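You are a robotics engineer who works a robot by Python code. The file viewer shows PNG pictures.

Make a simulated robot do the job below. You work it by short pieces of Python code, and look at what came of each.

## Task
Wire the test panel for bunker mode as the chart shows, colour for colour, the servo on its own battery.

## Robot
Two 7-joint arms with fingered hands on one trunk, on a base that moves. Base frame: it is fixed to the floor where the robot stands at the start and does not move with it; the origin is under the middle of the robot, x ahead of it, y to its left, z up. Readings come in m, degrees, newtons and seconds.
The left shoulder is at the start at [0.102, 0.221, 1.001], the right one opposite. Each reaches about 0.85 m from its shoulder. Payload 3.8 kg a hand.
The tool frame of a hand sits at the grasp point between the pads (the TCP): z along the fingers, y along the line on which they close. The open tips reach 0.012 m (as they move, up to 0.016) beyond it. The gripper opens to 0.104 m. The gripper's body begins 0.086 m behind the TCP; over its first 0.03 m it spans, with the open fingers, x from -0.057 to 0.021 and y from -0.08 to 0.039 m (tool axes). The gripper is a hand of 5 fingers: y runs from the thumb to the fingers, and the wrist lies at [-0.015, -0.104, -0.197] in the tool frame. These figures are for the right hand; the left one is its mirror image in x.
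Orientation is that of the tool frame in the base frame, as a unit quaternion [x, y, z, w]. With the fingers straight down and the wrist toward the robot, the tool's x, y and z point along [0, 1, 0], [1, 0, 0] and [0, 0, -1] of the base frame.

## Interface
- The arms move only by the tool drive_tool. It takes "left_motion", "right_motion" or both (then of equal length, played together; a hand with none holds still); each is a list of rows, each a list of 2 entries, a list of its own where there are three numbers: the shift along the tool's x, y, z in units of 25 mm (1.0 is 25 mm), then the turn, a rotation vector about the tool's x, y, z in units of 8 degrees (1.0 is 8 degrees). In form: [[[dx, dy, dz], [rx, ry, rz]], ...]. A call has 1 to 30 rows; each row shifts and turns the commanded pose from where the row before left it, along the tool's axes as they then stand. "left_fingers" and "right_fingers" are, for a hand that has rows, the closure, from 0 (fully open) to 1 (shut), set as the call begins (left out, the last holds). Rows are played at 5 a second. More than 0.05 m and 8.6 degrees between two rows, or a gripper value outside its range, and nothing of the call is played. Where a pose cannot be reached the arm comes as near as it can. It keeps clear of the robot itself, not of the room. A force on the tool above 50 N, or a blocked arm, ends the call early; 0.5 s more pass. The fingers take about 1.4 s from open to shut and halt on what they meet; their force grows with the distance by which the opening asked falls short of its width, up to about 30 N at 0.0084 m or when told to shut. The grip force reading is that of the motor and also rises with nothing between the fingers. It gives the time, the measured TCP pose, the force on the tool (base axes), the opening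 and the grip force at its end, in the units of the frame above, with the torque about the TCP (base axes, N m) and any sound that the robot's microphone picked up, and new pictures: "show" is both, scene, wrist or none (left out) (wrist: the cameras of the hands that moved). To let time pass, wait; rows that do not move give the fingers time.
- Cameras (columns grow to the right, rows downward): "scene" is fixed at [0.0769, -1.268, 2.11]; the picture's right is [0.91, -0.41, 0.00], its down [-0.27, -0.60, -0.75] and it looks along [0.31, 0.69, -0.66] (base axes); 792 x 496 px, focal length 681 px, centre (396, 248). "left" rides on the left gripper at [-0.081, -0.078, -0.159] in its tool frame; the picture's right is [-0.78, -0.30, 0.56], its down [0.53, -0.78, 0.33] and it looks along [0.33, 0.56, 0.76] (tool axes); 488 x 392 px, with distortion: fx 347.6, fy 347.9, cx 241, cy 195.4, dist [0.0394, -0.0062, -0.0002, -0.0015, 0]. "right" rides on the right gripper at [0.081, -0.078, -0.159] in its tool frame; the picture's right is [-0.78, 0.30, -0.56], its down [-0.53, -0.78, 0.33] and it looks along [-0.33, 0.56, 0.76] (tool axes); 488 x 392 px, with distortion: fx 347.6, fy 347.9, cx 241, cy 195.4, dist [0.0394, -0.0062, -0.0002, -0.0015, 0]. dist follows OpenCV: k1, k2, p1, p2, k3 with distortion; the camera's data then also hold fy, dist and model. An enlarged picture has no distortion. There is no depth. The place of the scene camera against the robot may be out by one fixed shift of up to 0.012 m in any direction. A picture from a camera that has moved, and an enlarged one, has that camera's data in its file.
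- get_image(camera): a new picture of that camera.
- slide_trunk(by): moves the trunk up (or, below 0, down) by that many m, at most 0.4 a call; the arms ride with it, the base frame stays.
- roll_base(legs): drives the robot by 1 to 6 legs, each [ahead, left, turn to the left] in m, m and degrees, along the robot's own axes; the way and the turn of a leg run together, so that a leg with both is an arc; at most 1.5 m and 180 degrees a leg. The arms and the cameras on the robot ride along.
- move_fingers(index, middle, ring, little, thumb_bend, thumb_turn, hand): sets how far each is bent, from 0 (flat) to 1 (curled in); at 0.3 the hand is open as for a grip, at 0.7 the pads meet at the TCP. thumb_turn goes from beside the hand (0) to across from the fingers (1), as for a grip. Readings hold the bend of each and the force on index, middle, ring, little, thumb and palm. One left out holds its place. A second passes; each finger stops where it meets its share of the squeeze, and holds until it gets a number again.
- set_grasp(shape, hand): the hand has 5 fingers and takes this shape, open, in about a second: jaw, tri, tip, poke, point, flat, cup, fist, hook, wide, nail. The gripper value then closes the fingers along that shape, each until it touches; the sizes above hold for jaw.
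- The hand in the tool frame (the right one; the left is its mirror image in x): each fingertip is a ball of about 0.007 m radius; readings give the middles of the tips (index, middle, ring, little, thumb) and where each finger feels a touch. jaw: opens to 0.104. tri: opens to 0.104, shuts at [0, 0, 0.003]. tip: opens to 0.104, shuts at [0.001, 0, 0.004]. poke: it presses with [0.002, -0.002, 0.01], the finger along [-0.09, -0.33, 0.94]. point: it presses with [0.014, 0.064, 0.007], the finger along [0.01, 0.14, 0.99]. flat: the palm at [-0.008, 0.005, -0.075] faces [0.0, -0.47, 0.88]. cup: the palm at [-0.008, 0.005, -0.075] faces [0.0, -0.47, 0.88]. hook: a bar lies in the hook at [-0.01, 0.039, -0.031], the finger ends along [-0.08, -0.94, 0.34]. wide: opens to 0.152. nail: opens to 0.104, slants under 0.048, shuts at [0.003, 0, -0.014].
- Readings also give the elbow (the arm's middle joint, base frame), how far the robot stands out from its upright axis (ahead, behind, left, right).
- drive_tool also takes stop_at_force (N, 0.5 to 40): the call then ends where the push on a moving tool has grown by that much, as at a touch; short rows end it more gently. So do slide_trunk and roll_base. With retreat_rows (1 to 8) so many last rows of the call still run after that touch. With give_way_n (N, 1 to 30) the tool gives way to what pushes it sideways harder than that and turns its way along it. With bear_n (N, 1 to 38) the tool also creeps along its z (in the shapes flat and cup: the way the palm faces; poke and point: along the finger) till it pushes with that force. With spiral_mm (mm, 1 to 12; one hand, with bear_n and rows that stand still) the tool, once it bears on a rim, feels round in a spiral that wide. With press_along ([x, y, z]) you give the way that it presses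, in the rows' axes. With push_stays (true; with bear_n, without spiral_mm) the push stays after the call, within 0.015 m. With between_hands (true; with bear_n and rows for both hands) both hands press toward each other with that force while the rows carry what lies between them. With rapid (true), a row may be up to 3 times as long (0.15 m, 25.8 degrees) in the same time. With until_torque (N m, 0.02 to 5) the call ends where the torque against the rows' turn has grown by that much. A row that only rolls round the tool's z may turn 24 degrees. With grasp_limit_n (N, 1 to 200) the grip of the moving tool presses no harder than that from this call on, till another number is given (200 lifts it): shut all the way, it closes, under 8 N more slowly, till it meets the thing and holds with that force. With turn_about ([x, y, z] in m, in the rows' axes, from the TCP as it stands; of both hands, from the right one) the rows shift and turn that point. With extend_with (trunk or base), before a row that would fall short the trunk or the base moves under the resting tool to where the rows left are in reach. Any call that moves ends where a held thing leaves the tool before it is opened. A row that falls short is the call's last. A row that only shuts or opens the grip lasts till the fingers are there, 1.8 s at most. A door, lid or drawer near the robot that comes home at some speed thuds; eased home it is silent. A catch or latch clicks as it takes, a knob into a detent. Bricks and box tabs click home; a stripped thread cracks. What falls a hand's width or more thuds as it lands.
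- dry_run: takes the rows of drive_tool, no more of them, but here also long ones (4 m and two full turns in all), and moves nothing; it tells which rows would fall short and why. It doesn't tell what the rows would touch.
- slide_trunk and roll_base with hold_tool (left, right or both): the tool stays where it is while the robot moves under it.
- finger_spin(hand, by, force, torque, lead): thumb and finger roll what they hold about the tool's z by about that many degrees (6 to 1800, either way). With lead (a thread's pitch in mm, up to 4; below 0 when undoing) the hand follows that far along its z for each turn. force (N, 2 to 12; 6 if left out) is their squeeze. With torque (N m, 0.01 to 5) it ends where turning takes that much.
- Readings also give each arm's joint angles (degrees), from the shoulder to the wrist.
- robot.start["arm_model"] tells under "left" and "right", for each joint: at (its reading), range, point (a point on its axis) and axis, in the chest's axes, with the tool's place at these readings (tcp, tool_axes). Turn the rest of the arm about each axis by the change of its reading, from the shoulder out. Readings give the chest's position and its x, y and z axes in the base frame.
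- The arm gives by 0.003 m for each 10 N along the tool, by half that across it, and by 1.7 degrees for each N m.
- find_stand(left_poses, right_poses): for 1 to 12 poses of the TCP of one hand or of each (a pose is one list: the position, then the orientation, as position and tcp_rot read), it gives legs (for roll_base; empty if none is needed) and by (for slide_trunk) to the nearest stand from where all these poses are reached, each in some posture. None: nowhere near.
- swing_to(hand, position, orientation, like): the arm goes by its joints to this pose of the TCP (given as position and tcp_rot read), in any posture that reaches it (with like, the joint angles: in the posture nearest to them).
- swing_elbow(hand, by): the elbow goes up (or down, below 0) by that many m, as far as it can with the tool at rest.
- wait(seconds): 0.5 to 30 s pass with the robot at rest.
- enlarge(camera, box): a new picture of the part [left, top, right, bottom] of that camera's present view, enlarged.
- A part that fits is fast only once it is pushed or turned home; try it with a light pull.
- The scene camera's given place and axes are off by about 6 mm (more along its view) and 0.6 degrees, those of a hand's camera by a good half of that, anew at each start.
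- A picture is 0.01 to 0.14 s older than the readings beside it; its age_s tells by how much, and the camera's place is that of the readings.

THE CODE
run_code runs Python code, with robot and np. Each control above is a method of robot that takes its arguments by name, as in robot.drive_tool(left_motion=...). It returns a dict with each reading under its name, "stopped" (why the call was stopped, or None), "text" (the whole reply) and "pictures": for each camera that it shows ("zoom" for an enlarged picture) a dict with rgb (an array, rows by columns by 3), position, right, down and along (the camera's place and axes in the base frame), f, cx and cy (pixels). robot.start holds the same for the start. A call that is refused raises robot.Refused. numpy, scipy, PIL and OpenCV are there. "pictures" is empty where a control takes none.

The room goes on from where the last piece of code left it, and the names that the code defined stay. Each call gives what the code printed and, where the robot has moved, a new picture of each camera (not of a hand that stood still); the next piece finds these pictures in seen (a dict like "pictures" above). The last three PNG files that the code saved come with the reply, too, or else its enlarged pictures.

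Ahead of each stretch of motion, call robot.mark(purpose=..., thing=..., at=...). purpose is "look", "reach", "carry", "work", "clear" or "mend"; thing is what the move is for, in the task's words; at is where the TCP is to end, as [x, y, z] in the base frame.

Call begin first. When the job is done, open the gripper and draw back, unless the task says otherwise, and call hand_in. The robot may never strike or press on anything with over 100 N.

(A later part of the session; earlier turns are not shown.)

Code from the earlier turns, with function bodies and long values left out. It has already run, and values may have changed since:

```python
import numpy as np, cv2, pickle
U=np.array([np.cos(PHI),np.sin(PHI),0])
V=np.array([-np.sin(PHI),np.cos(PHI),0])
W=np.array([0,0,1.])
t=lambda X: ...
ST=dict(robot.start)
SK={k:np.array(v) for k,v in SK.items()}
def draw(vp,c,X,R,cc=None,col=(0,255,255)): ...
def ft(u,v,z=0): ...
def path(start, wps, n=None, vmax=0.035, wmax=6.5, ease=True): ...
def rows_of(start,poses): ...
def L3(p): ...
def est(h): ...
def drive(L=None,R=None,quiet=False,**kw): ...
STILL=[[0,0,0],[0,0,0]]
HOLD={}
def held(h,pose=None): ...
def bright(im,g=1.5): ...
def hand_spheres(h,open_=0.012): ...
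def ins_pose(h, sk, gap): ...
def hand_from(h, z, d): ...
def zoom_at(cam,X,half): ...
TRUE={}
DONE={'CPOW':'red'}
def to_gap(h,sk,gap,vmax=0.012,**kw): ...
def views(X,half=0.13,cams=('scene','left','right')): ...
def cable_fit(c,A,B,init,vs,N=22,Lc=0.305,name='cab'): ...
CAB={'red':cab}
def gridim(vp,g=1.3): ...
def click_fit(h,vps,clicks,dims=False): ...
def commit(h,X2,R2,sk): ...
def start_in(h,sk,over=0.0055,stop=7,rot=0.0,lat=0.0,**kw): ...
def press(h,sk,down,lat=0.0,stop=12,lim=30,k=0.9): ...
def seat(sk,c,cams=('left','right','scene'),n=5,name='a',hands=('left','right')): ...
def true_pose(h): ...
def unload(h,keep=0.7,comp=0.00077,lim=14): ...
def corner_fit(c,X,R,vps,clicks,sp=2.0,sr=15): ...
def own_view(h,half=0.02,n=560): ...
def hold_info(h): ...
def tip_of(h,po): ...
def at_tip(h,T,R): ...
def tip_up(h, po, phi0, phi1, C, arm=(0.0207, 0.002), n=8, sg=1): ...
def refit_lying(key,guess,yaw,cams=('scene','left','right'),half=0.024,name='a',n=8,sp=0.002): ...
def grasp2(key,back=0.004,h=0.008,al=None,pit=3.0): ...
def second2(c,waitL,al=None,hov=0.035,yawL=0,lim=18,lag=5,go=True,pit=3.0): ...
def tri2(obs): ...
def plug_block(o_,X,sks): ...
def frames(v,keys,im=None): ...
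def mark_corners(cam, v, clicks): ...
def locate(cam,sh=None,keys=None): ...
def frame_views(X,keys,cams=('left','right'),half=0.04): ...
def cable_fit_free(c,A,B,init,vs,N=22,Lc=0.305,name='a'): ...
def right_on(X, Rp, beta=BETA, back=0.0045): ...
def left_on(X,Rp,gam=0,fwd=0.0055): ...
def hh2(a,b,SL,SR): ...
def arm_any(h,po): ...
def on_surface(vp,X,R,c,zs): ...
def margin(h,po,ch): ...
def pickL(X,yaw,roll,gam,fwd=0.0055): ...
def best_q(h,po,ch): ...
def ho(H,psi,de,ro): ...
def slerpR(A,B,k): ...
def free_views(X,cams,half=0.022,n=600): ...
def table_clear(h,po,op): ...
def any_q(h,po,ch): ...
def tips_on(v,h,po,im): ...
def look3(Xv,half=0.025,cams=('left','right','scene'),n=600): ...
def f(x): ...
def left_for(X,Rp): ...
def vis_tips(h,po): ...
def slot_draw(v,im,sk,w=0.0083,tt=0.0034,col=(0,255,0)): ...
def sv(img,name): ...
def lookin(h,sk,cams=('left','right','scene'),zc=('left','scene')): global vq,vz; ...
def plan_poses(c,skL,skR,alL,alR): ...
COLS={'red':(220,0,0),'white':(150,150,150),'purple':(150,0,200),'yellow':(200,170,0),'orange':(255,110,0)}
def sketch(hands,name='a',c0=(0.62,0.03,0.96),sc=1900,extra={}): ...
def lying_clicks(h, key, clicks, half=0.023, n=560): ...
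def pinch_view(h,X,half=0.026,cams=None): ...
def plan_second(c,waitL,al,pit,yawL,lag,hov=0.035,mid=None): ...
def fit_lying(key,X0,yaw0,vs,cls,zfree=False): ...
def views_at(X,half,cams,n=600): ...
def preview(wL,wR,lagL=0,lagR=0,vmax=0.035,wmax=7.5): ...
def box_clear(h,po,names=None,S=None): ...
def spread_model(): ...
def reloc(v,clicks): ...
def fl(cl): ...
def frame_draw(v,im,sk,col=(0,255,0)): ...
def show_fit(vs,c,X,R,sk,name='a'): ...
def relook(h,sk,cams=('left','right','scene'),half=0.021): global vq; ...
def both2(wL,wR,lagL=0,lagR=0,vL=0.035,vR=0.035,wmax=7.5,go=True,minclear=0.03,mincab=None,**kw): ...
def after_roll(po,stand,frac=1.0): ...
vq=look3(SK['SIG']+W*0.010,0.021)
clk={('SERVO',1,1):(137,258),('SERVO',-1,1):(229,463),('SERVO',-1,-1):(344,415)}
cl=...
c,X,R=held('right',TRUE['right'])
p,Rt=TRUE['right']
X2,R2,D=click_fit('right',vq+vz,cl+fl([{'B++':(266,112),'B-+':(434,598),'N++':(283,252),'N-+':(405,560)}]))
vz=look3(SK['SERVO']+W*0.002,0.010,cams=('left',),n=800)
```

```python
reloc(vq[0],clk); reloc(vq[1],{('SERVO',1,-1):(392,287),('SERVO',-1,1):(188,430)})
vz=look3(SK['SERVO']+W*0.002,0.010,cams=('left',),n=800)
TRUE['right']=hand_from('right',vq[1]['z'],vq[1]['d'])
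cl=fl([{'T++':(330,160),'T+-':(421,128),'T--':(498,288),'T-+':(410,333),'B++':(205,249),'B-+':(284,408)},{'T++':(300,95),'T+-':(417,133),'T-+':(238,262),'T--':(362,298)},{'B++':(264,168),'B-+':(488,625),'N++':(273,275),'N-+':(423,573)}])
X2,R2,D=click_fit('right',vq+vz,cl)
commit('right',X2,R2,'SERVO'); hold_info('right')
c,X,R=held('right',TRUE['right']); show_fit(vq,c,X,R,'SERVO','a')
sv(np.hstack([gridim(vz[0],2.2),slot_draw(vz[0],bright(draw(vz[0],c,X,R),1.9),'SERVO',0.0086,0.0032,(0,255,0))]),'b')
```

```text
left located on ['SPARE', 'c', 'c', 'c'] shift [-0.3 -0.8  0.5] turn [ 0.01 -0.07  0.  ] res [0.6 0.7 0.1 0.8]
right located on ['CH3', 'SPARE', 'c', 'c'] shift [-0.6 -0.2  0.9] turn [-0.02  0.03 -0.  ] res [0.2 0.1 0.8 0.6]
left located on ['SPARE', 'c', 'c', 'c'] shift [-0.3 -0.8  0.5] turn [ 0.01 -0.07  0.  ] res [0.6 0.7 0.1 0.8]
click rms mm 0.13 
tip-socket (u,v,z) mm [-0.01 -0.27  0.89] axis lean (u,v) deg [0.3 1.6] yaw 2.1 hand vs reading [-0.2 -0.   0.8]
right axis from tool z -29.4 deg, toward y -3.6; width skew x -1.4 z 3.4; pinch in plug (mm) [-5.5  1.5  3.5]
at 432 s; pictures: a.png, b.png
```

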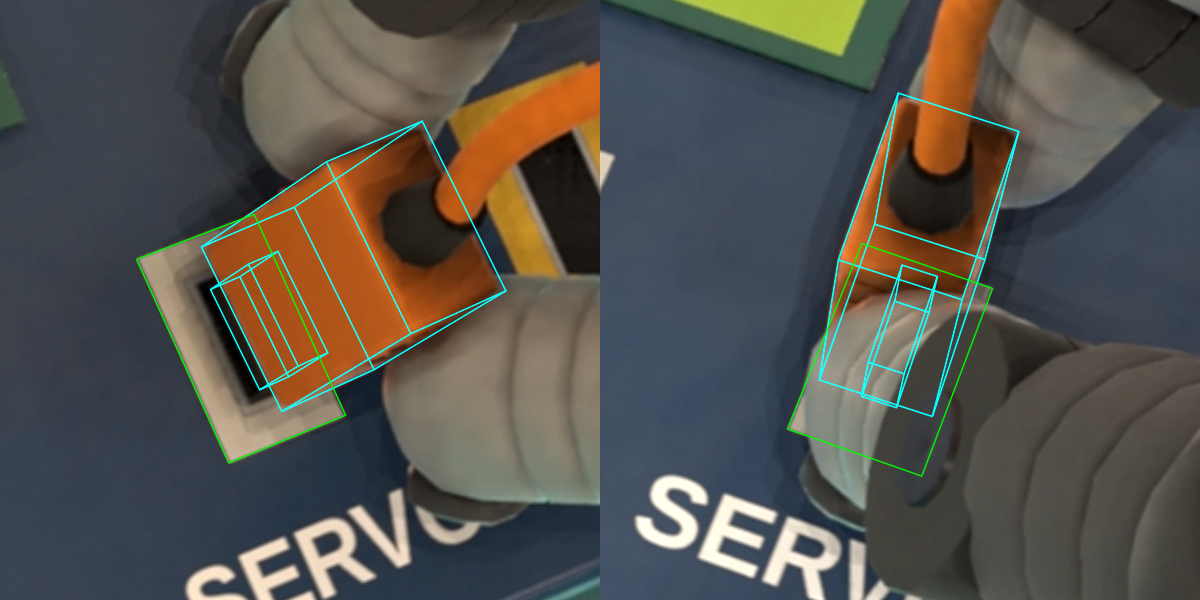

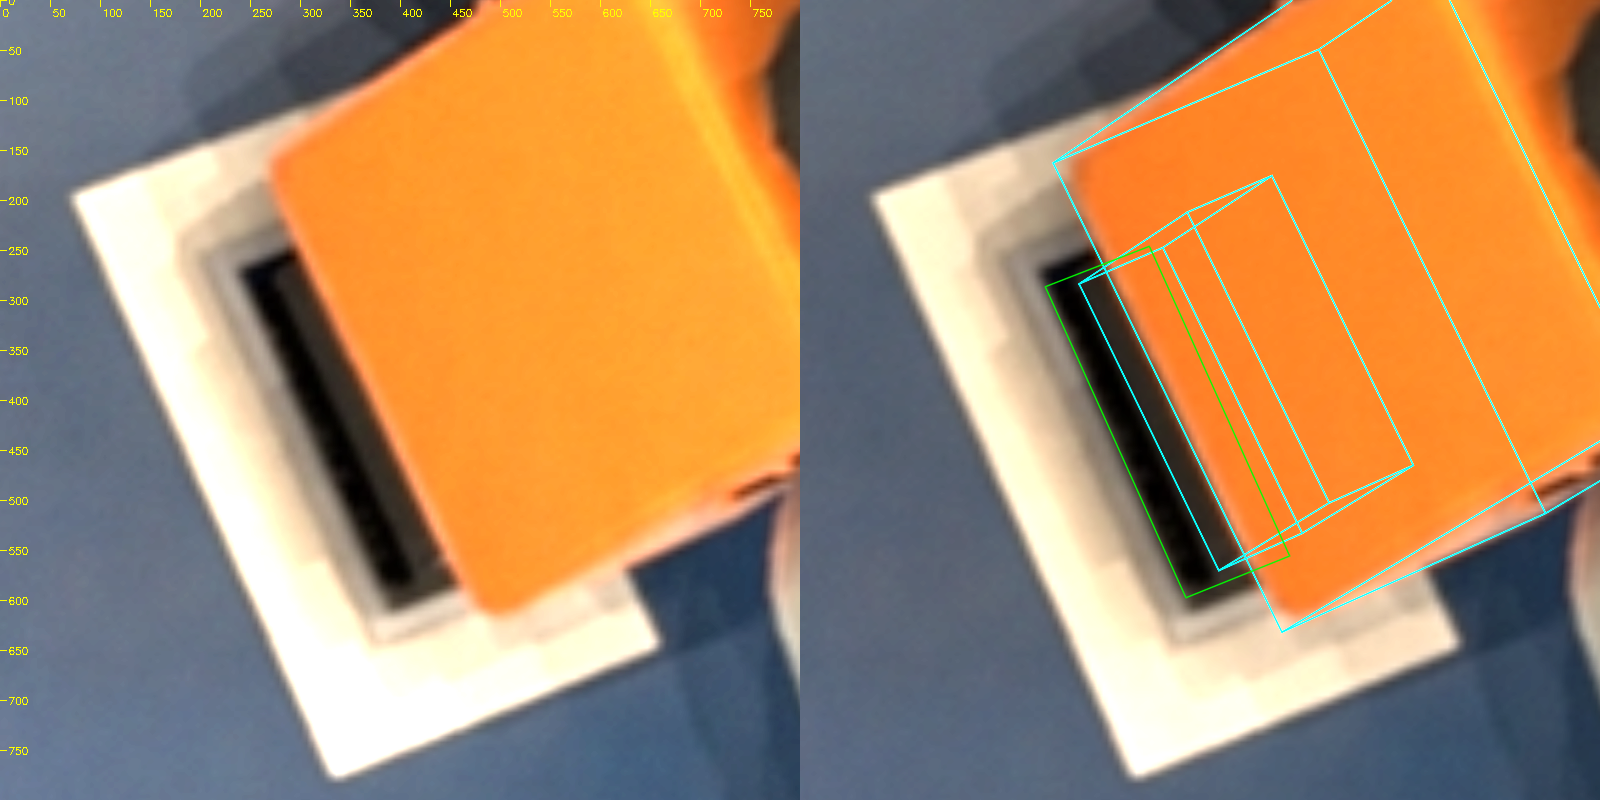

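```python
robot.mark(purpose='work',thing='press the orange plug into the controller SERVO socket',at=L3(ins_pose('right','SERVO',-0.006)[0]))
o=start_in('right','SERVO',over=0.0058,stop=6,lat=0.0)
```

```text
t 434.7 stopped stopped in row 9 (right hand): the force on the tool changed by as much as was asked; the commanded pose now lies on the row's line, as far along as the tool got
  right p [0.5735, 0.1434, 0.899] F [0.8, -0.5, 2.6] T [-0.03, -0.02, 0.01] w 0.0044 gf 12.5 ff [13.5, 0.1, 0.1, 0.0, 12.7, 0.1]
     q [52.8, 10.6, -76.7, 84.6, 15.9, -51.5, 90.0] elbow(t) [ 0.34 -0.37  1.07] tips [0.0006, 0.0105, 0.0049] [0.0012, -0.0116, 0.003]
  extra {'right_touch': [[0.0009, 0.0054, 0.0057], None, None, None, [0.0007, -0.007, 0.0033]], "right joints allow a turn about the tool's z of": [80.0, -120.0], 'stopped in row 9 (right hand)': "the force on the tool changed by as much as was asked; the commanded pose now lies on the row's line, as far along as the tool got"}
at 435 s; pictures: scene, right
```

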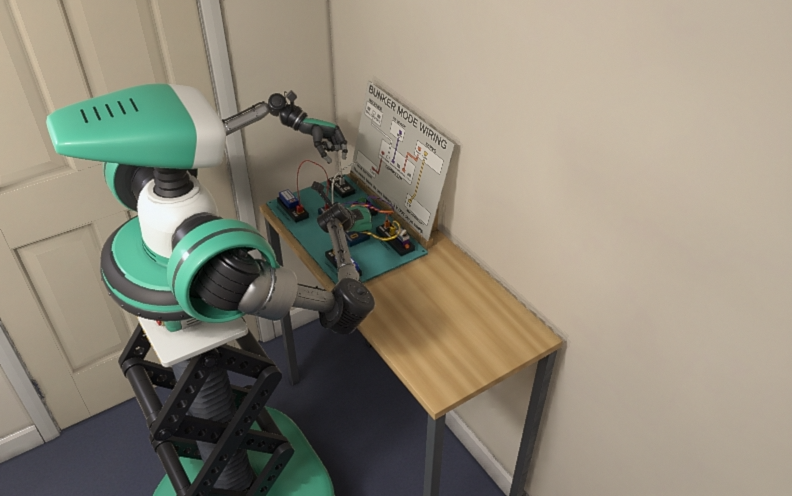

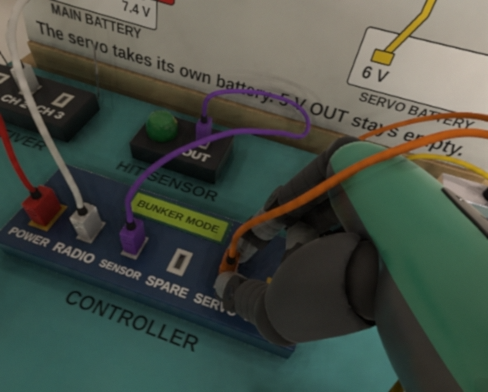

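```python
relook('right','SERVO',cams=('left','right'),half=0.021)
vz=look3(SK['SERVO']+W*0.002,0.010,cams=('left',),n=800); sv(np.hstack([gridim(v,1.8) for v in vz]),'b')
```

```text
left located on ['SPARE'] shift [-0.3 -0.9  0.4] turn [-0.   -0.05  0.02] res [0.1]
right located on ['CH3', 'SPARE'] shift [-0.  -0.8  1. ] turn [-0.04  0.   -0.01] res [0.2 0.2]
tip-socket (u,v,z) mm [-0.02  0.28 -2.  ] axis lean (u,v) deg [0.4 1.6] yaw 2.0 hand vs reading [ 0.1 -0.2  1. ]
left located on ['SPARE'] shift [-0.4 -0.9  0.4] turn [-0.   -0.05  0.02] res [0.1]
at 435 s; pictures: a.png, b.png
```

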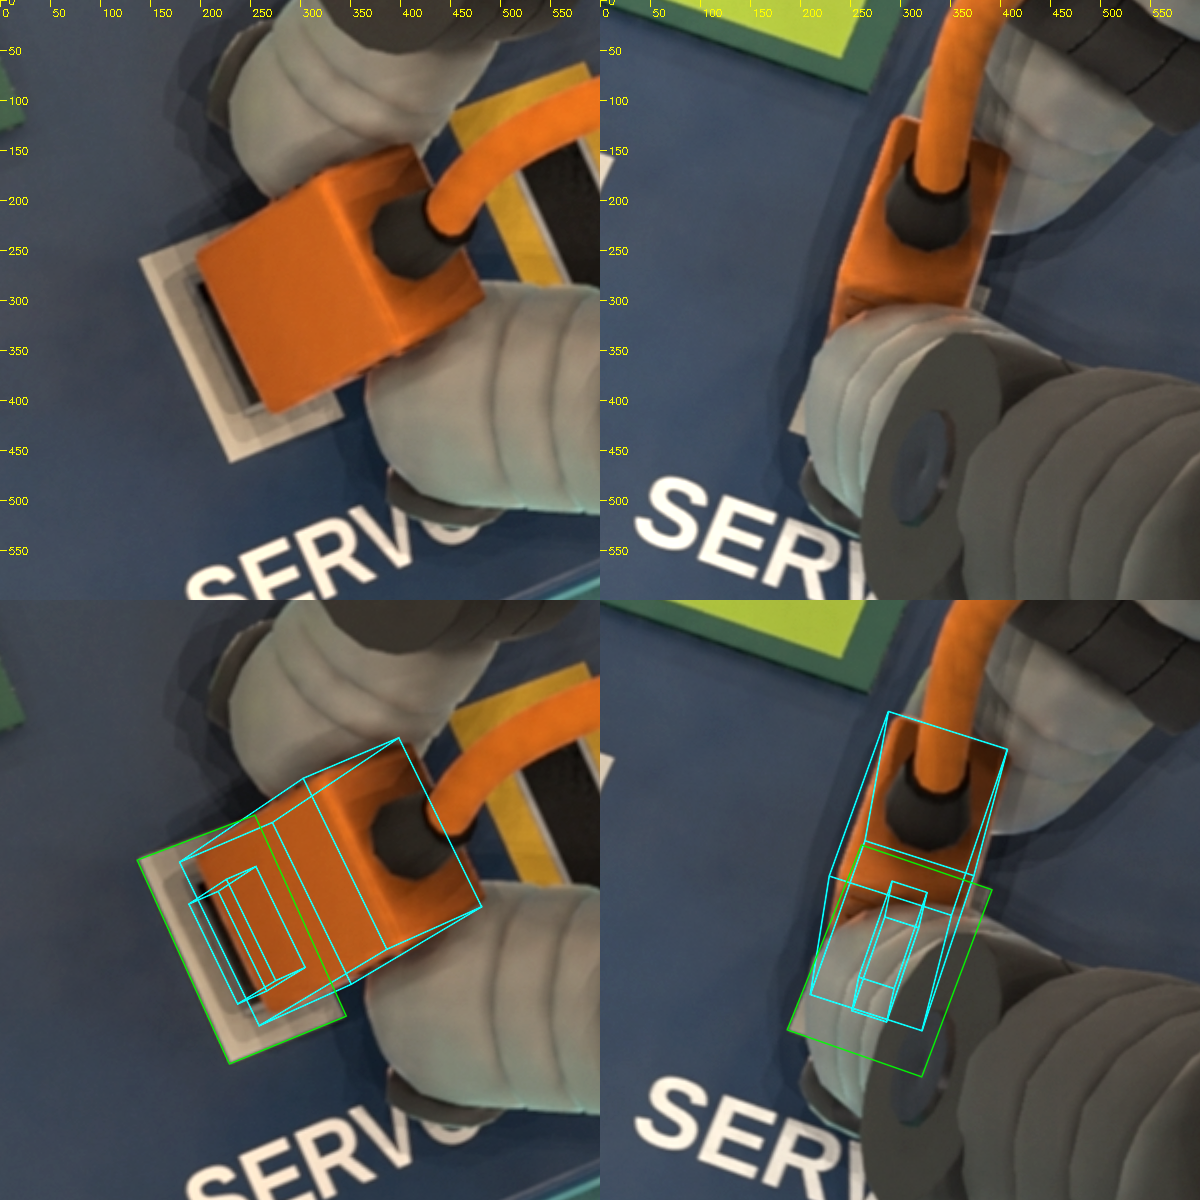

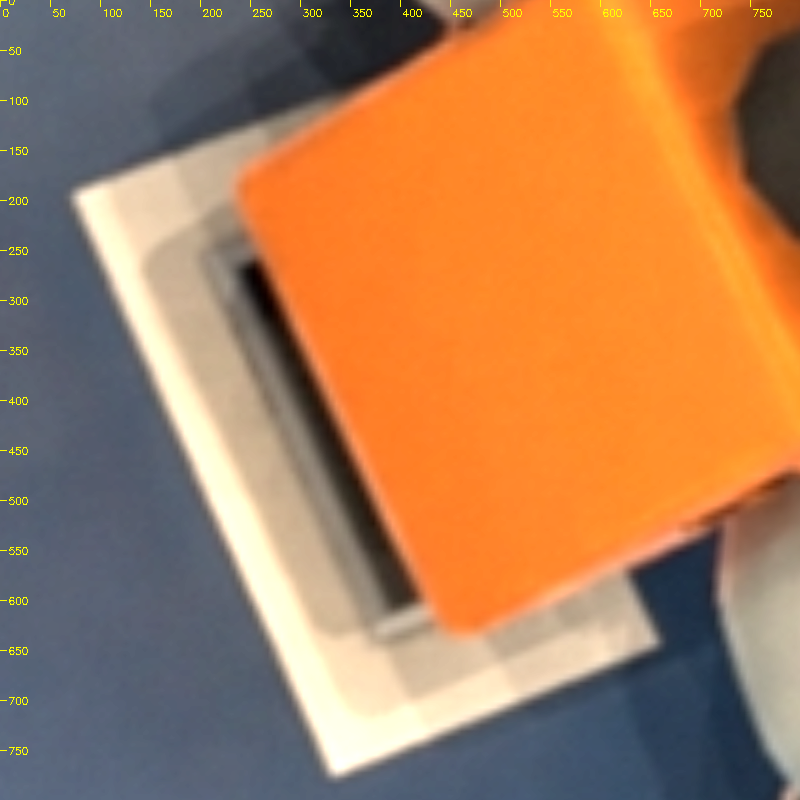

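```python
reloc(vq[0],{('SERVO',1,1):(138,258),('SERVO',-1,1):(230,463),('SERVO',-1,-1):(345,415)}); reloc(vq[1],{('SERVO',1,-1):(391,288),('SERVO',-1,1):(188,430)})
TRUE['right']=hand_from('right',vq[1]['z'],vq[1]['d'])
cl=fl([{'T++':(320,173),'T+-':(411,141),'T--':(487,298),'T-+':(398,347),'B++':(193,257),'B-+':(271,417)},{'T++':(294,113),'T+-':(412,152),'T-+':(238,274),'T--':(361,312)}])
X2,R2,D=click_fit('right',vq,cl)
commit('right',X2,R2,'SERVO'); hold_info('right')
c,X,R=held('right',TRUE['right']); show_fit(vq,c,X,R,'SERVO','a')
```

```text
left located on ['SPARE', 'c', 'c', 'c'] shift [-0.3 -0.9  0.3] turn [ 0.01 -0.06  0.01] res [0.6 0.8 0.3 0.7]
right located on ['CH3', 'SPARE', 'c', 'c'] shift [-0.1 -0.8  1.1] turn [-0.03  0.   -0.01] res [0.1 0.2 0.8 0.5]
click rms mm 0.16 
tip-socket (u,v,z) mm [-0.01 -0.1  -1.17] axis lean (u,v) deg [0.8 1.9] yaw 2.0 hand vs reading [-0.  -0.2  1. ]
right axis from tool z -29.1 deg, toward y -3.2; width skew x -1.2 z 3.0; pinch in plug (mm) [-4.8  1.6  3.1]
at 435 s; pictures: a.png
```

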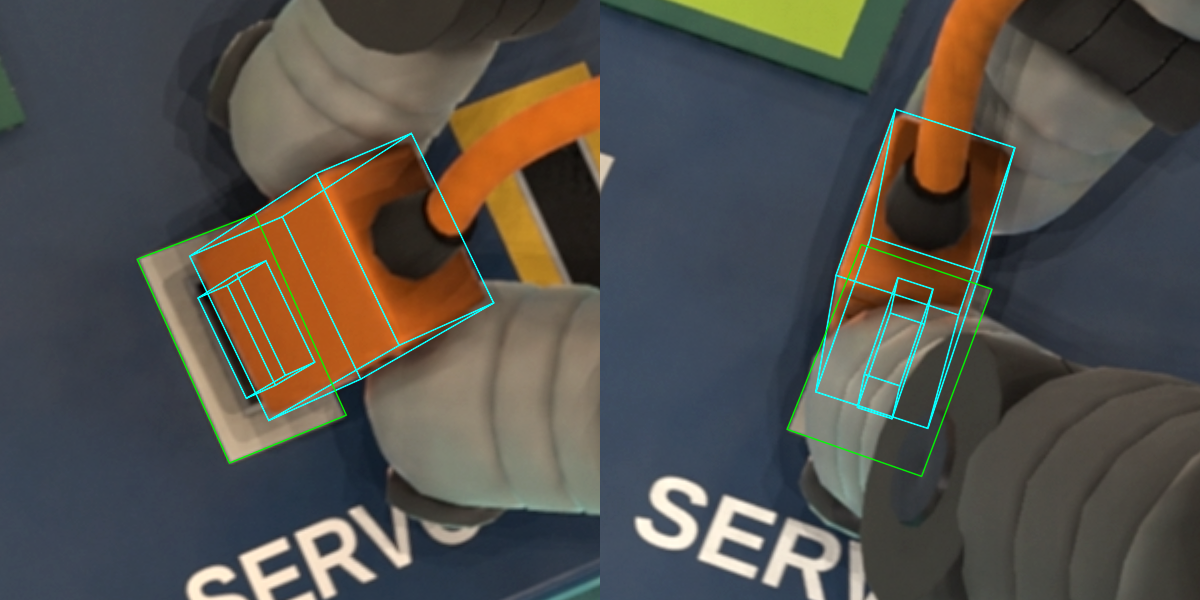

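```python
o=press('right','SERVO',0.016,lat=0.03,stop=14,lim=22,k=0.8)
```

```text
t 437.9 stopped None
  right p [0.5734, 0.1449, 0.8927] F [0.8, -3.9, 15.9] T [0.04, 0.01, 0.0] w 0.0032 gf 22.1 ff [24.1, 0.0, 0.0, 0.0, 24.5, 0.1]
     q [51.9, 10.3, -76.6, 83.4, 14.7, -49.9, 90.2] elbow(t) [ 0.34 -0.37  1.07] tips [0.0019, 0.0097, 0.0049] [0.0016, -0.0105, 0.0031]
  extra {'right_touch': [[0.0026, 0.0066, 0.0051], None, None, None, [0.0012, -0.006, 0.003]], "right joints allow a turn about the tool's z of": [80.0, -110.0], 'heard': 'snap'}
at 438 s; pictures: scene, right
```

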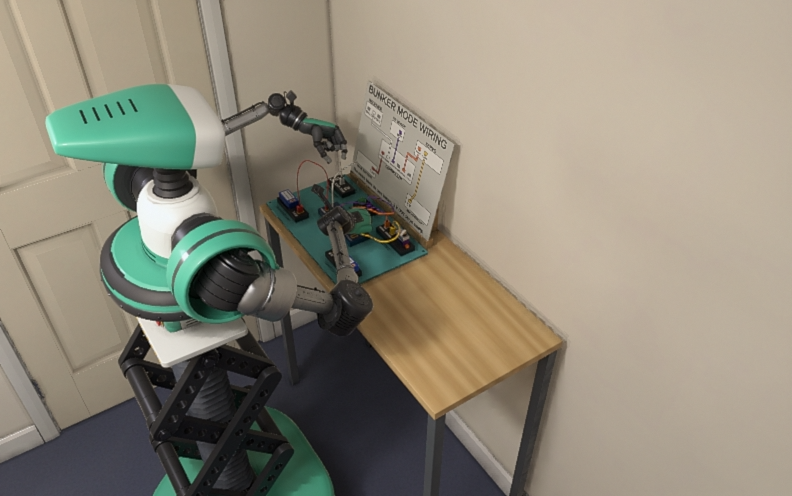

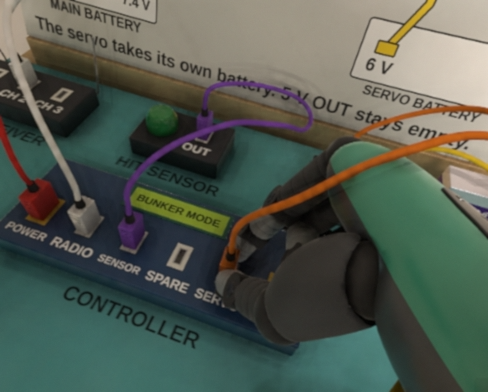

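```python
vq=look3(SK['SERVO']+W*0.010,0.021,cams=('left','right')); sv(np.hstack([gridim(v) for v in vq]),'a')
Xc=ft(0.63,-0.02,0.95)
vs=views(Xc,0.14)
init=[ft(0.59,0.04,0.95),ft(0.60,0.0,0.99),ft(0.63,-0.05,1.0),ft(0.68,-0.07,0.985),ft(0.70,-0.04,0.955),ft(0.69,-0.005,0.935)]
CAB['orange']=cable_fit('orange',SK['SERVO']+W*0.027,SK['SIG']+W*0.027,init,vs,name='b')
print(np.array([t(x) for x in CAB['orange']]).round(3))
z=zoom_at('scene',Xc,0.12); sv(bright(z['rgb'],1.3),'c')
```

```text
left located on ['SPARE'] shift [ 0.9 -0.7  0.4] turn [-0.06 -0.02  0.01] res [0.1]
right located on ['CH3', 'SPARE'] shift [-1.1  0.1  0.6] turn [-0.01  0.07  0.05] res [0.2 0.2]
[[ 0.587  0.054  0.904]
 [ 0.587  0.052  0.918]
 [ 0.586  0.049  0.932]
 [ 0.584  0.045  0.945]
 [ 0.582  0.039  0.958]
 [ 0.581  0.031  0.97 ]
 [ 0.583  0.021  0.98 ]
 [ 0.589  0.01   0.987]
 [ 0.597 -0.001  0.99 ]
 [ 0.605 -0.012  0.991]
 [ 0.614 -0.023  0.988]
 [ 0.623 -0.034  0.985]
 [ 0.634 -0.042  0.981]
 [ 0.646 -0.047  0.976]
 [ 0.659 -0.047  0.971]
 [ 0.671 -0.043  0.965]
 [ 0.68  -0.034  0.957]
 [ 0.685 -0.024  0.949]
 [ 0.686 -0.013  0.94 ]
 [ 0.686 -0.003  0.93 ]
 [ 0.686  0.004  0.918]
 [ 0.687  0.006  0.904]]
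at 438 s; pictures: a.png, b.png, c.png
```

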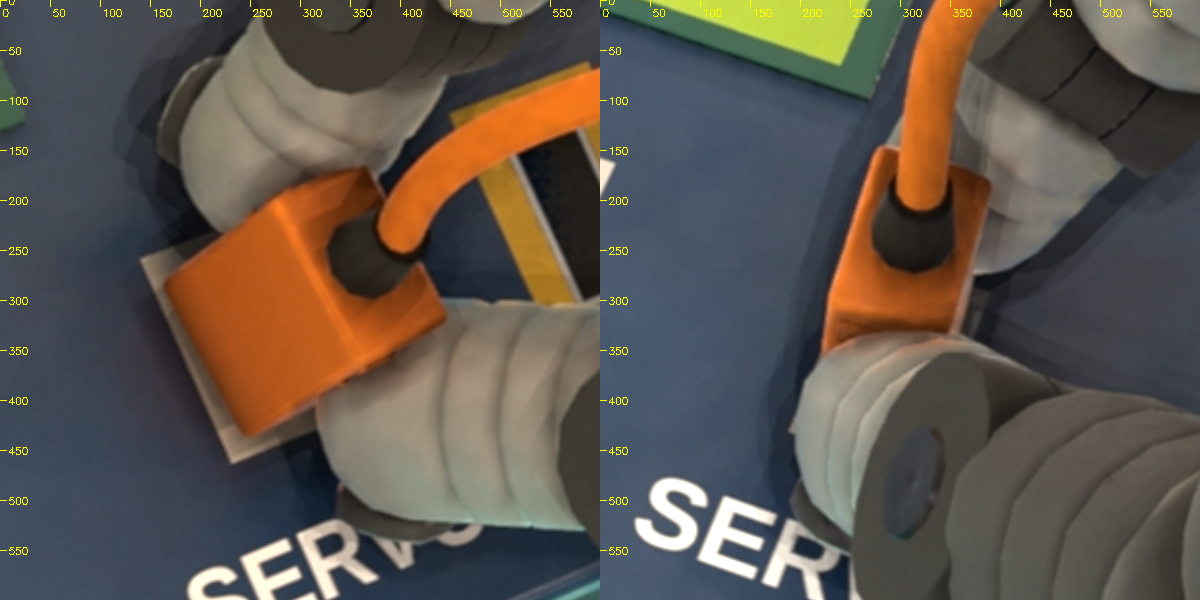

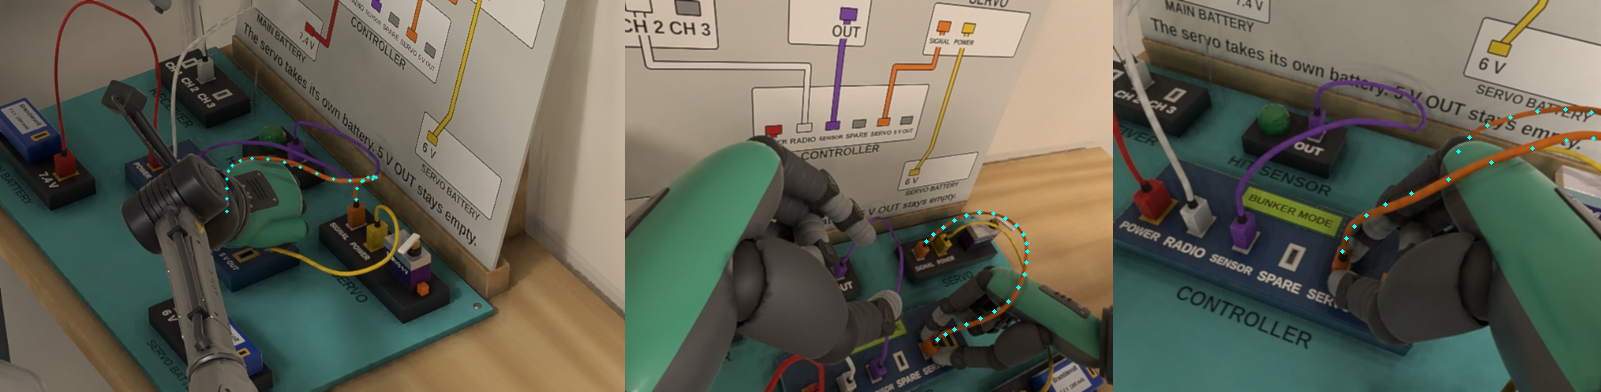

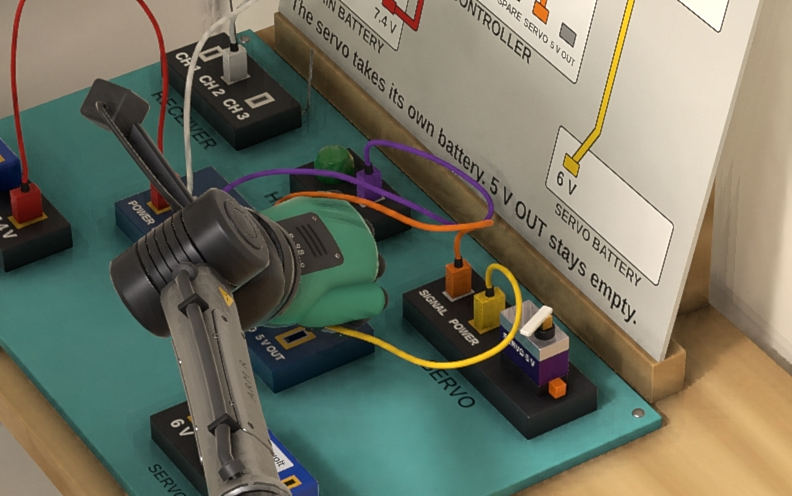

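```python
DONE['SERVO']='orange'
y0=CAB['yellow'].copy()
print(np.array([t(x) for x in y0]).round(3)[[0,-1]])
ini=[x for x in y0[3:-3:2]]
yl=cable_fit('yellow',y0[0],y0[-1],ini,vs,name='b'); print(np.array([t(x) for x in yl]).round(3))
p0=CAB['purple'].copy(); pl=cable_fit('purple',p0[0],p0[-1],[x for x in p0[3:-3:2]],vs,name='c'); CAB['purple']=pl
CAB['yellow']=yl
eR=est('right'); print(t(eR[0]))
COLS.setdefault('orange',(255,120,0))
sv(sketch([('right',eR)],c0=(0.60,0.0,0.96),sc=2300),'a')
```

```text
[[ 0.511 -0.009  0.903]
 [ 0.687 -0.026  0.903]]
[[ 0.511 -0.009  0.903]
 [ 0.512 -0.01   0.917]
 [ 0.517 -0.012  0.93 ]
 [ 0.526 -0.016  0.939]
 [ 0.537 -0.024  0.945]
 [ 0.548 -0.032  0.947]
 [ 0.558 -0.041  0.946]
 [ 0.568 -0.051  0.943]
 [ 0.578 -0.06   0.939]
 [ 0.588 -0.069  0.934]
 [ 0.598 -0.077  0.929]
 [ 0.609 -0.084  0.925]
 [ 0.622 -0.089  0.922]
 [ 0.635 -0.092  0.921]
 [ 0.649 -0.091  0.921]
 [ 0.662 -0.086  0.924]
 [ 0.672 -0.077  0.928]
 [ 0.677 -0.065  0.931]
 [ 0.681 -0.051  0.932]
 [ 0.684 -0.039  0.927]
 [ 0.685 -0.029  0.916]
 [ 0.687 -0.026  0.903]]
[0.59   0.0481 0.8922]
at 438 s; pictures: b.png, c.png, a.png
```

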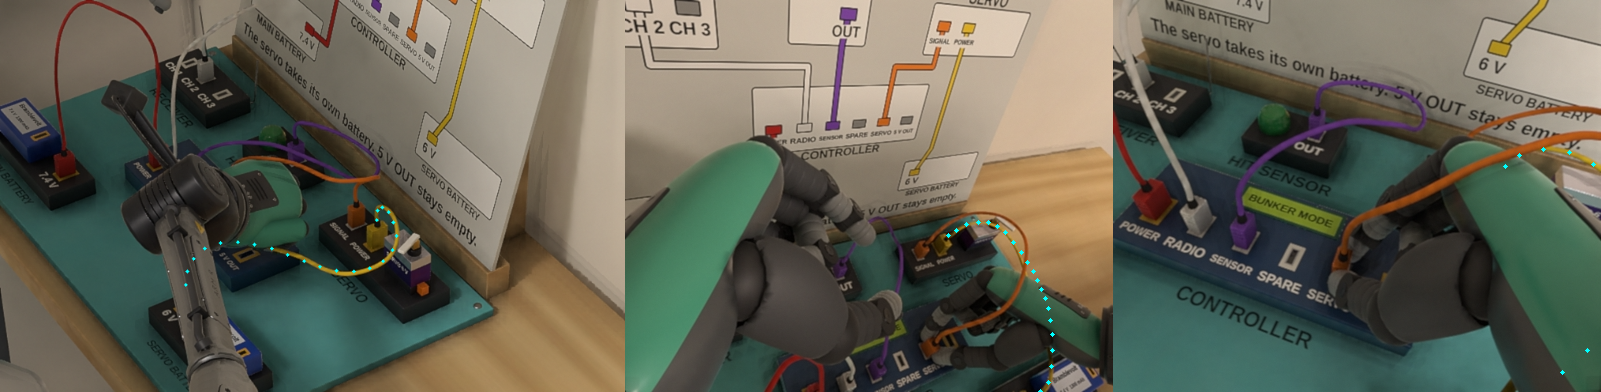

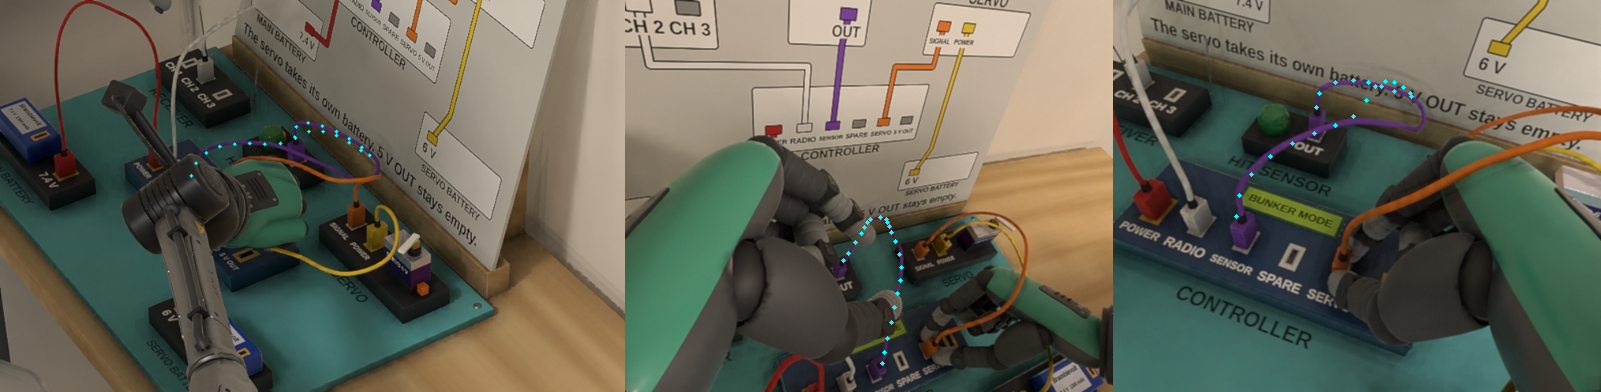

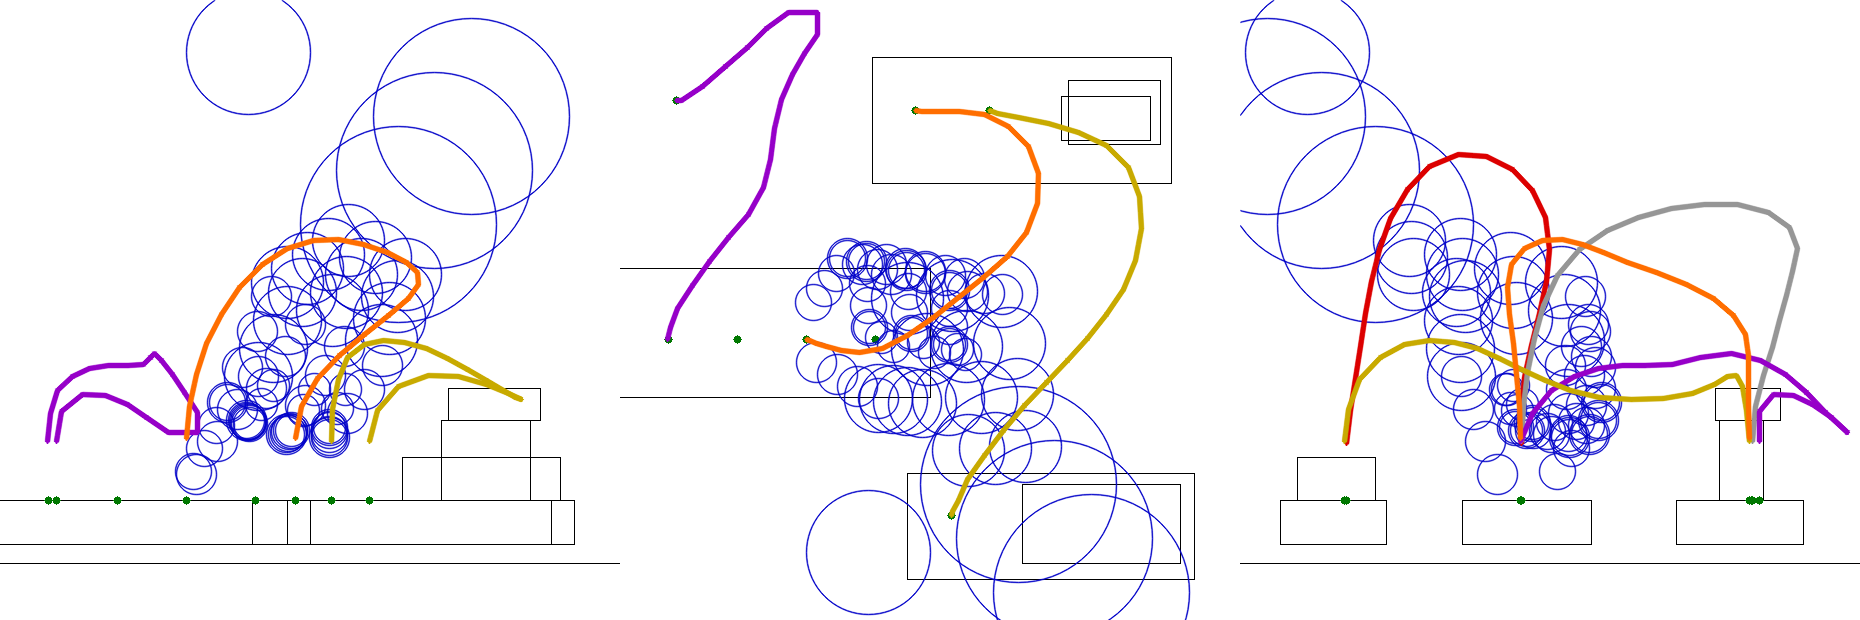

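```python
S_=hand_spheres('right',0.031); Cc,rr=S_[0][:-1],S_[1][:-1]
def dens(c): return np.vstack([c,(c[1:]+c[:-1])/2])
OR=dens(CAB['orange']); YE=np.vstack([dens(yl),dens(y0)]); PU=dens(pl)
def plugpts(sk,w=0.0065,th=0.0042): return np.array([SK[sk]+U*a*w+V*b*th+W*z for a in(-1,0,1) for b in(-1,1) for z in(0.005,0.012,0.02)])
PL=np.vstack([plugpts('SERVO'),plugpts('6V',0.008,0.0045)])
def clr(d,R=None):
    C=eR[0]+ft(*d)+Cc@(eR[1] if R is None else R).T
    return [float((np.linalg.norm(Q[:,None]-C[None],axis=2)-rr).min()) for Q in(OR,YE,PL)]
print(ft(0,0,0),np.round(clr((0,0,0)),3))
for z in (0.01,0.02,0.035,0.05,0.07,0.09):
    print('dz',z)
    for du in (0,-0.015,-0.03,-0.045,-0.06,-0.08):
        print('  du',du,' | '.join('%+.3f: %3d %3d %3d'%(dv,*[1000*a for a in clr((du,dv,z))]) for dv in(0,-0.01,-0.02,-0.03,-0.045)))
```

```text
[0. 0. 0.] [-0.002 -0.011  0.004]
dz 0.01
  du 0 +0.000:  -5  -1   3 | -0.010:  -4  -6   7 | -0.020:  -6  -9  14 | -0.030:  -6  -5  23 | -0.045:   0 -10  38
  du -0.015 +0.000: -10  -8  -2 | -0.010:  -7 -10   2 | -0.020:  -2  -8  11 | -0.030:   3 -14  21 | -0.045:  10  -9  25
  du -0.03 +0.000:  -3  -9  -3 | -0.010:   1  -8   1 | -0.020:   7 -10  11 | -0.030:  13  -8  17 | -0.045:  20 -10  11
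  du -0.045 +0.000:   5  -8   5 | -0.010:  10  -9   7 | -0.020:  16  -5  14 | -0.030:  22  -6  12 | -0.045:  31  -6   0
  du -0.06 +0.000:  15 -11  15 | -0.010:  21  -6  15 | -0.020:  26  -3  15 | -0.030:  32  -3  12 | -0.045:  42  -2   0
  du -0.08 +0.000:  33  -7  11 | -0.010:  36  -4  11 | -0.020:  41  -4  12 | -0.030:  46  -5  13 | -0.045:  55  -1   8
dz 0.02
  du 0 +0.000:  -4   5   7 | -0.010:  -8   0  10 | -0.020: -13   0  17 | -0.030: -10   0  25 | -0.045:  -5 -10  39
  du -0.015 +0.000: -10   0   6 | -0.010:  -9  -1   8 | -0.020:  -4  -4  15 | -0.030:  -1  -6  23 | -0.045:   5 -10  27
  du -0.03 +0.000:  -5  -1   5 | -0.010:  -3  -8   8 | -0.020:   2  -9  15 | -0.030:   8  -5  23 | -0.045:  17  -7  14
  du -0.045 +0.000:   1  -8  10 | -0.010:   6  -9  12 | -0.020:  12  -6  18 | -0.030:  19  -3  17 | -0.045:  27  -3   5
  du -0.06 +0.000:  12  -7  22 | -0.010:  17  -6  24 | -0.020:  22  -4  24 | -0.030:  28  -3  17 | -0.045:  37  -6   5
  du -0.08 +0.000:  31  -4  20 | -0.010:  33  -6  20 | -0.020:  38  -4  22 | -0.030:  43  -2  21 | -0.045:  51  -5  11
dz 0.035
  du 0 +0.000: -10  17  19 | -0.010:  -9  12  21 | -0.020:  -3   4  26 | -0.030:  -6  -3  32 | -0.045:  -3  -3  44
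  du -0.015 +0.000:  -5  12  20 | -0.010:  -6   4  22 | -0.020:  -1  -3  26 | -0.030:  -3  -3  32 | -0.045:   0  -5  34
  du -0.03 +0.000:  -4   4  20 | -0.010:  -5  -3  21 | -0.020:  -3  -4  26 | -0.030:   2  -4  30 | -0.045:  11  -5  24
  du -0.045 +0.000:  -4   0  23 | -0.010:   0  -6  24 | -0.020:   7  -5  28 | -0.030:  13  -3  26 | -0.045:  22  -3  18
  du -0.06 +0.000:   8  -4  31 | -0.010:  11  -5  32 | -0.020:  17  -3  33 | -0.030:  22  -5  26 | -0.045:  31  -4  18
  du -0.08 +0.000:  28  -4  34 | -0.010:  29  -5  34 | -0.020:  32  -5  36 | -0.030:  37  -4  29 | -0.045:  45  -5  22
dz 0.05
  du 0 +0.000:  -2  24  33 | -0.010:  -2  16  35 | -0.020:  -2   9  38 | -0.030:  -3   2  43 | -0.045:  -2  -6  53
  du -0.015 +0.000:   0  17  35 | -0.010:  -2   9  36 | -0.020:  -5   2  39 | -0.030:  -2  -3  44 | -0.045:  -3  -3  44
  du -0.03 +0.000:  -5  11  35 | -0.010:  -2   3  36 | -0.020:  -5  -3  39 | -0.030:  -3  -4  41 | -0.045:   4  -3  36
  du -0.045 +0.000:  -3   6  37 | -0.010:  -4  -1  38 | -0.020:   2  -5  41 | -0.030:   7  -4  38 | -0.045:  15  -2  33
  du -0.06 +0.000:   8   3  43 | -0.010:   8  -3  44 | -0.020:  11  -4  44 | -0.030:  16  -4  38 | -0.045:  25  -3  32
  du -0.08 +0.000:  27   2  49 | -0.010:  27  -1  49 | -0.020:  29   1  46 | -0.030:  33  -4  40 | -0.045:  40   0  35
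dz 0.07
  du 0 +0.000:  -3  32  53 | -0.010:  -4  24  54 | -0.020:  -3  18  56 | -0.030:  -5  13  60 | -0.045:   0  10  67
  du -0.015 +0.000:  -3  25  55 | -0.010:  -6  18  56 | -0.020:  -1  12  58 | -0.030:  -3   9  61 | -0.045:  -3   7  61
  du -0.03 +0.000:  -1  21  55 | -0.010:  -4  14  56 | -0.020:  -3   9  58 | -0.030:  -5   5  59 | -0.045:  -2   4  55
  du -0.045 +0.000:   0  18  56 | -0.010:   0  11  57 | -0.020:   0   6  59 | -0.030:   1   4  56 | -0.045:   9   6  52
  du -0.06 +0.000:  13  15  61 | -0.010:  12   9  61 | -0.020:  12   6  60 | -0.030:  14   7  56 | -0.045:  21   6  52
  du -0.08 +0.000:  32  17  69 | -0.010:  30  14  67 | -0.020:  30  15  62 | -0.030:  33  12  58 | -0.045:  38  13  54
dz 0.09
  du 0 +0.000:  -2  43  72 | -0.010:  -3  38  73 | -0.020:  -1  34  75 | -0.030:   0  31  78 | -0.045:   2  30  84
  du -0.015 +0.000:   0  39  75 | -0.010:  -1  34  76 | -0.020:  -2  30  77 | -0.030:   0  28  80 | -0.045:  -2  26  79
  du -0.03 +0.000:   0  36  75 | -0.010:   1  31  75 | -0.020:   0  26  77 | -0.030:  -6  24  77 | -0.045:   0  24  74
  du -0.045 +0.000:  10  32  76 | -0.010:  12  28  76 | -0.020:   8  24  78 | -0.030:   7  23  75 | -0.045:  11  25  72
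  du -0.06 +0.000:  23  32  80 | -0.010:  22  28  80 | -0.020:  21  25  78 | -0.030:  21  26  75 | -0.045:  25  25  72
  du -0.08 +0.000:  39  35  88 | -0.010:  38  32  84 | -0.020:  39  32  79 | -0.030:  40  31  76 | -0.045:  43  30  73
at 438 s; pictures: none, as the robot has not moved
```

```python
robot.mark(purpose='clear',thing='orange plug in the controller SERVO socket',at=L3(eR[0]+ft(-0.085,0,0.085)))
o=unload('right',keep=2.0)
print('F after easing',o['right_ft_force'])
if o['right_ft_force'][2]<7:
    Rt=est('right')[1]
    o=drive(R=[STILL]*2,right_fingers=0.73,grasp_limit_n=12)
    s=est('right'); wp=[(s[0]+ft(*d),s[1]) for d in[(0,-0.005,0.022),(-0.02,-0.008,0.047),(-0.05,-0.005,0.064),(-0.085,-0.003,0.083)]]
    rows=rows_of(s,path(s,wp,vmax=0.009,ease=False)); print(len(rows),robot.dry_run(right_motion=rows)['text'].split('\n')[0])
    o=drive(R=rows,stop_at_force=2.5)
```

```text
t 439.4 stopped None
  right p [0.5726, 0.1438, 0.894] F [1.3, 1.9, 1.8] T [0.0, -0.02, 0.01] w 0.0041 gf 14.3 ff [15.7, 0.0, 0.1, 0.0, 13.9, 0.0]
     q [52.1, 10.3, -76.4, 84.0, 15.3, -51.0, 89.8] elbow(t) [ 0.34 -0.37  1.07] tips [0.001, 0.0096, 0.0051] [0.0016, -0.0105, 0.0031]
  extra {'right_touch': [[0.0004, 0.0077, 0.0053], None, None, None, [0.0014, -0.0061, 0.0029]], "right joints allow a turn about the tool's z of": [80.0, -110.0]}
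F after easing [1.3, 1.9, 1.8]
t 441.3 stopped None
  right p [0.5727, 0.1442, 0.8939] F [0.2, 0.1, 0.4] T [0.01, -0.02, 0.01] w 0.0269 gf 0.0 ff [0.1, 0.1, 0.0, 0.0, 0.1, 0.1]
     q [52.1, 10.3, -76.4, 83.9, 15.3, -50.9, 89.7] elbow(t) [ 0.34 -0.37  1.07] tips [0.0002, 0.0212, 0.0034] [0.0002, -0.0221, 0.003]
  extra {'left_mean force': [0.01, 0.12, -0.01], 'right_mean force': [0.21, -0.13, 0.41], "right joints allow a turn about the tool's z of": [80.0, -110.0]}
15 every row is in reach
t 447.0 stopped None
  right p [0.4902, 0.1264, 0.9773] F [0.0, 0.6, -0.3] T [0.0, -0.01, 0.02] w 0.0269 gf 0.1 ff [0.0, 0.0, 0.0, 0.0, 0.0, 0.0]
     q [53.1, 15.3, -75.8, 109.3, 14.8, -71.1, 95.2] elbow(t) [ 0.34 -0.39  1.07] tips [0.0002, 0.0212, 0.0034] [0.0002, -0.0221, 0.003]
  extra {"right joints allow a turn about the tool's z of": [110.0, -360.0]}
at 447 s; pictures: scene, right
```

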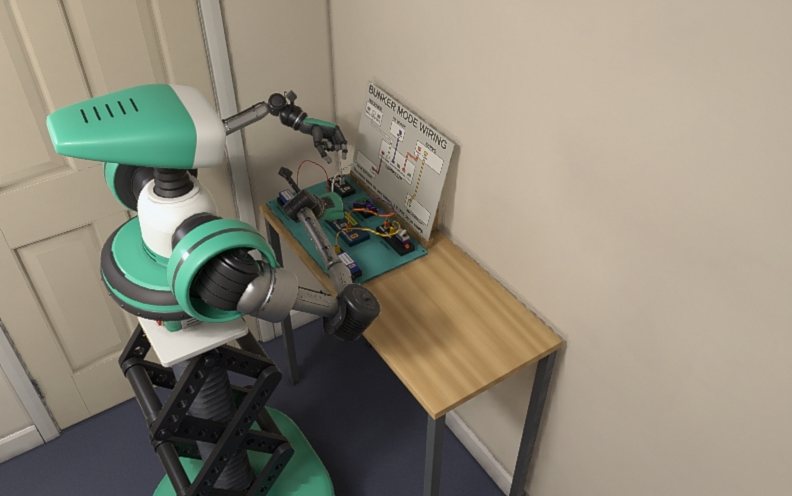

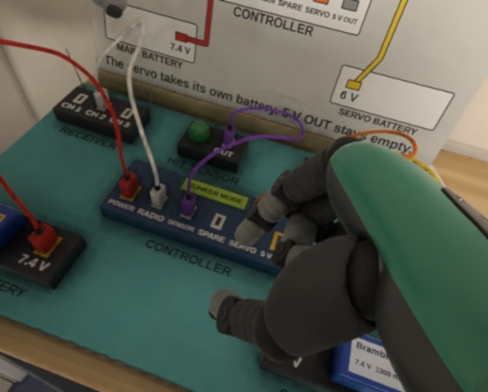

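```python
HOLD.pop('right',None); SKIP=set()
seat('SERVO','orange',cams=('left','scene'))
z=zoom_at('scene',ft(0.6,0.05,0.93),0.17); sv(bright(z['rgb'],1.3),'b')
z=robot.enlarge(camera='left',box=[170,180,434,392])['pictures']['zoom']; sv(bright(z['rgb'],1.2),'c')
print(t(est('left')[0]),t(est('right')[0]))
```

```text
Traceback (most recent call last):
  File "code337", line 2, in <module>
    seat('SERVO','orange',cams=('left','scene'))
    ~~~~^^^^^^^^^^^^^^^^^^^^^^^^^^^^^^^^^^^^^^^^
  File "code93", line 11, in seat
    d=locate(cam)[0] if cam!='scene' else CAL['scene']; vs.append(virt([cal(z,cam,d)],X,0.021,480))
      ~~~~~~^^^^^
  File "code152", line 10, in locate
    sh=shoot(cam,[k for k in SK if k not in SKIP and k not in DONE]); ob=[]
  File "code21", line 16, in shoot
    pts=[(k,SK[k]) for k in SK]+[(k,PL[k][0]) for k in PL]
                                    ~~^^^
IndexError: arrays used as indices must be of integer (or boolean) type
at 447 s; pictures: 4525_zoom.png
```

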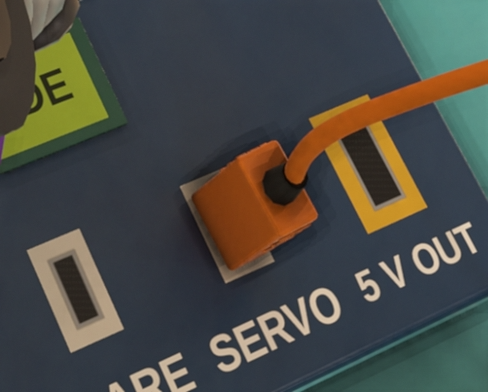

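```python
PL={}
seat('SERVO','orange',cams=('left','scene'))
z=zoom_at('scene',ft(0.6,0.05,0.93),0.17); sv(bright(z['rgb'],1.3),'b')
z=robot.enlarge(camera='left',box=[170,180,434,392])['pictures']['zoom']; sv(bright(z['rgb'],1.2),'c')
print(t(est('left')[0]),t(est('right')[0]))
```

```text
left located on ['SPARE'] shift [ 0.4  0.1 -0. ] turn [-0.01  0.01 -0.  ] res [0.]
scores [233, 232, 230, 230, 230]
SERVO orange body bottom over socket (u,v,z) mm [-0.35  0.09  0.45] lean [-0.6  2.1] yaw 1.7
[0.6202 0.1595 1.0543] [0.5042 0.0438 0.9777]
at 447 s; pictures: a.png, b.png, c.png
```

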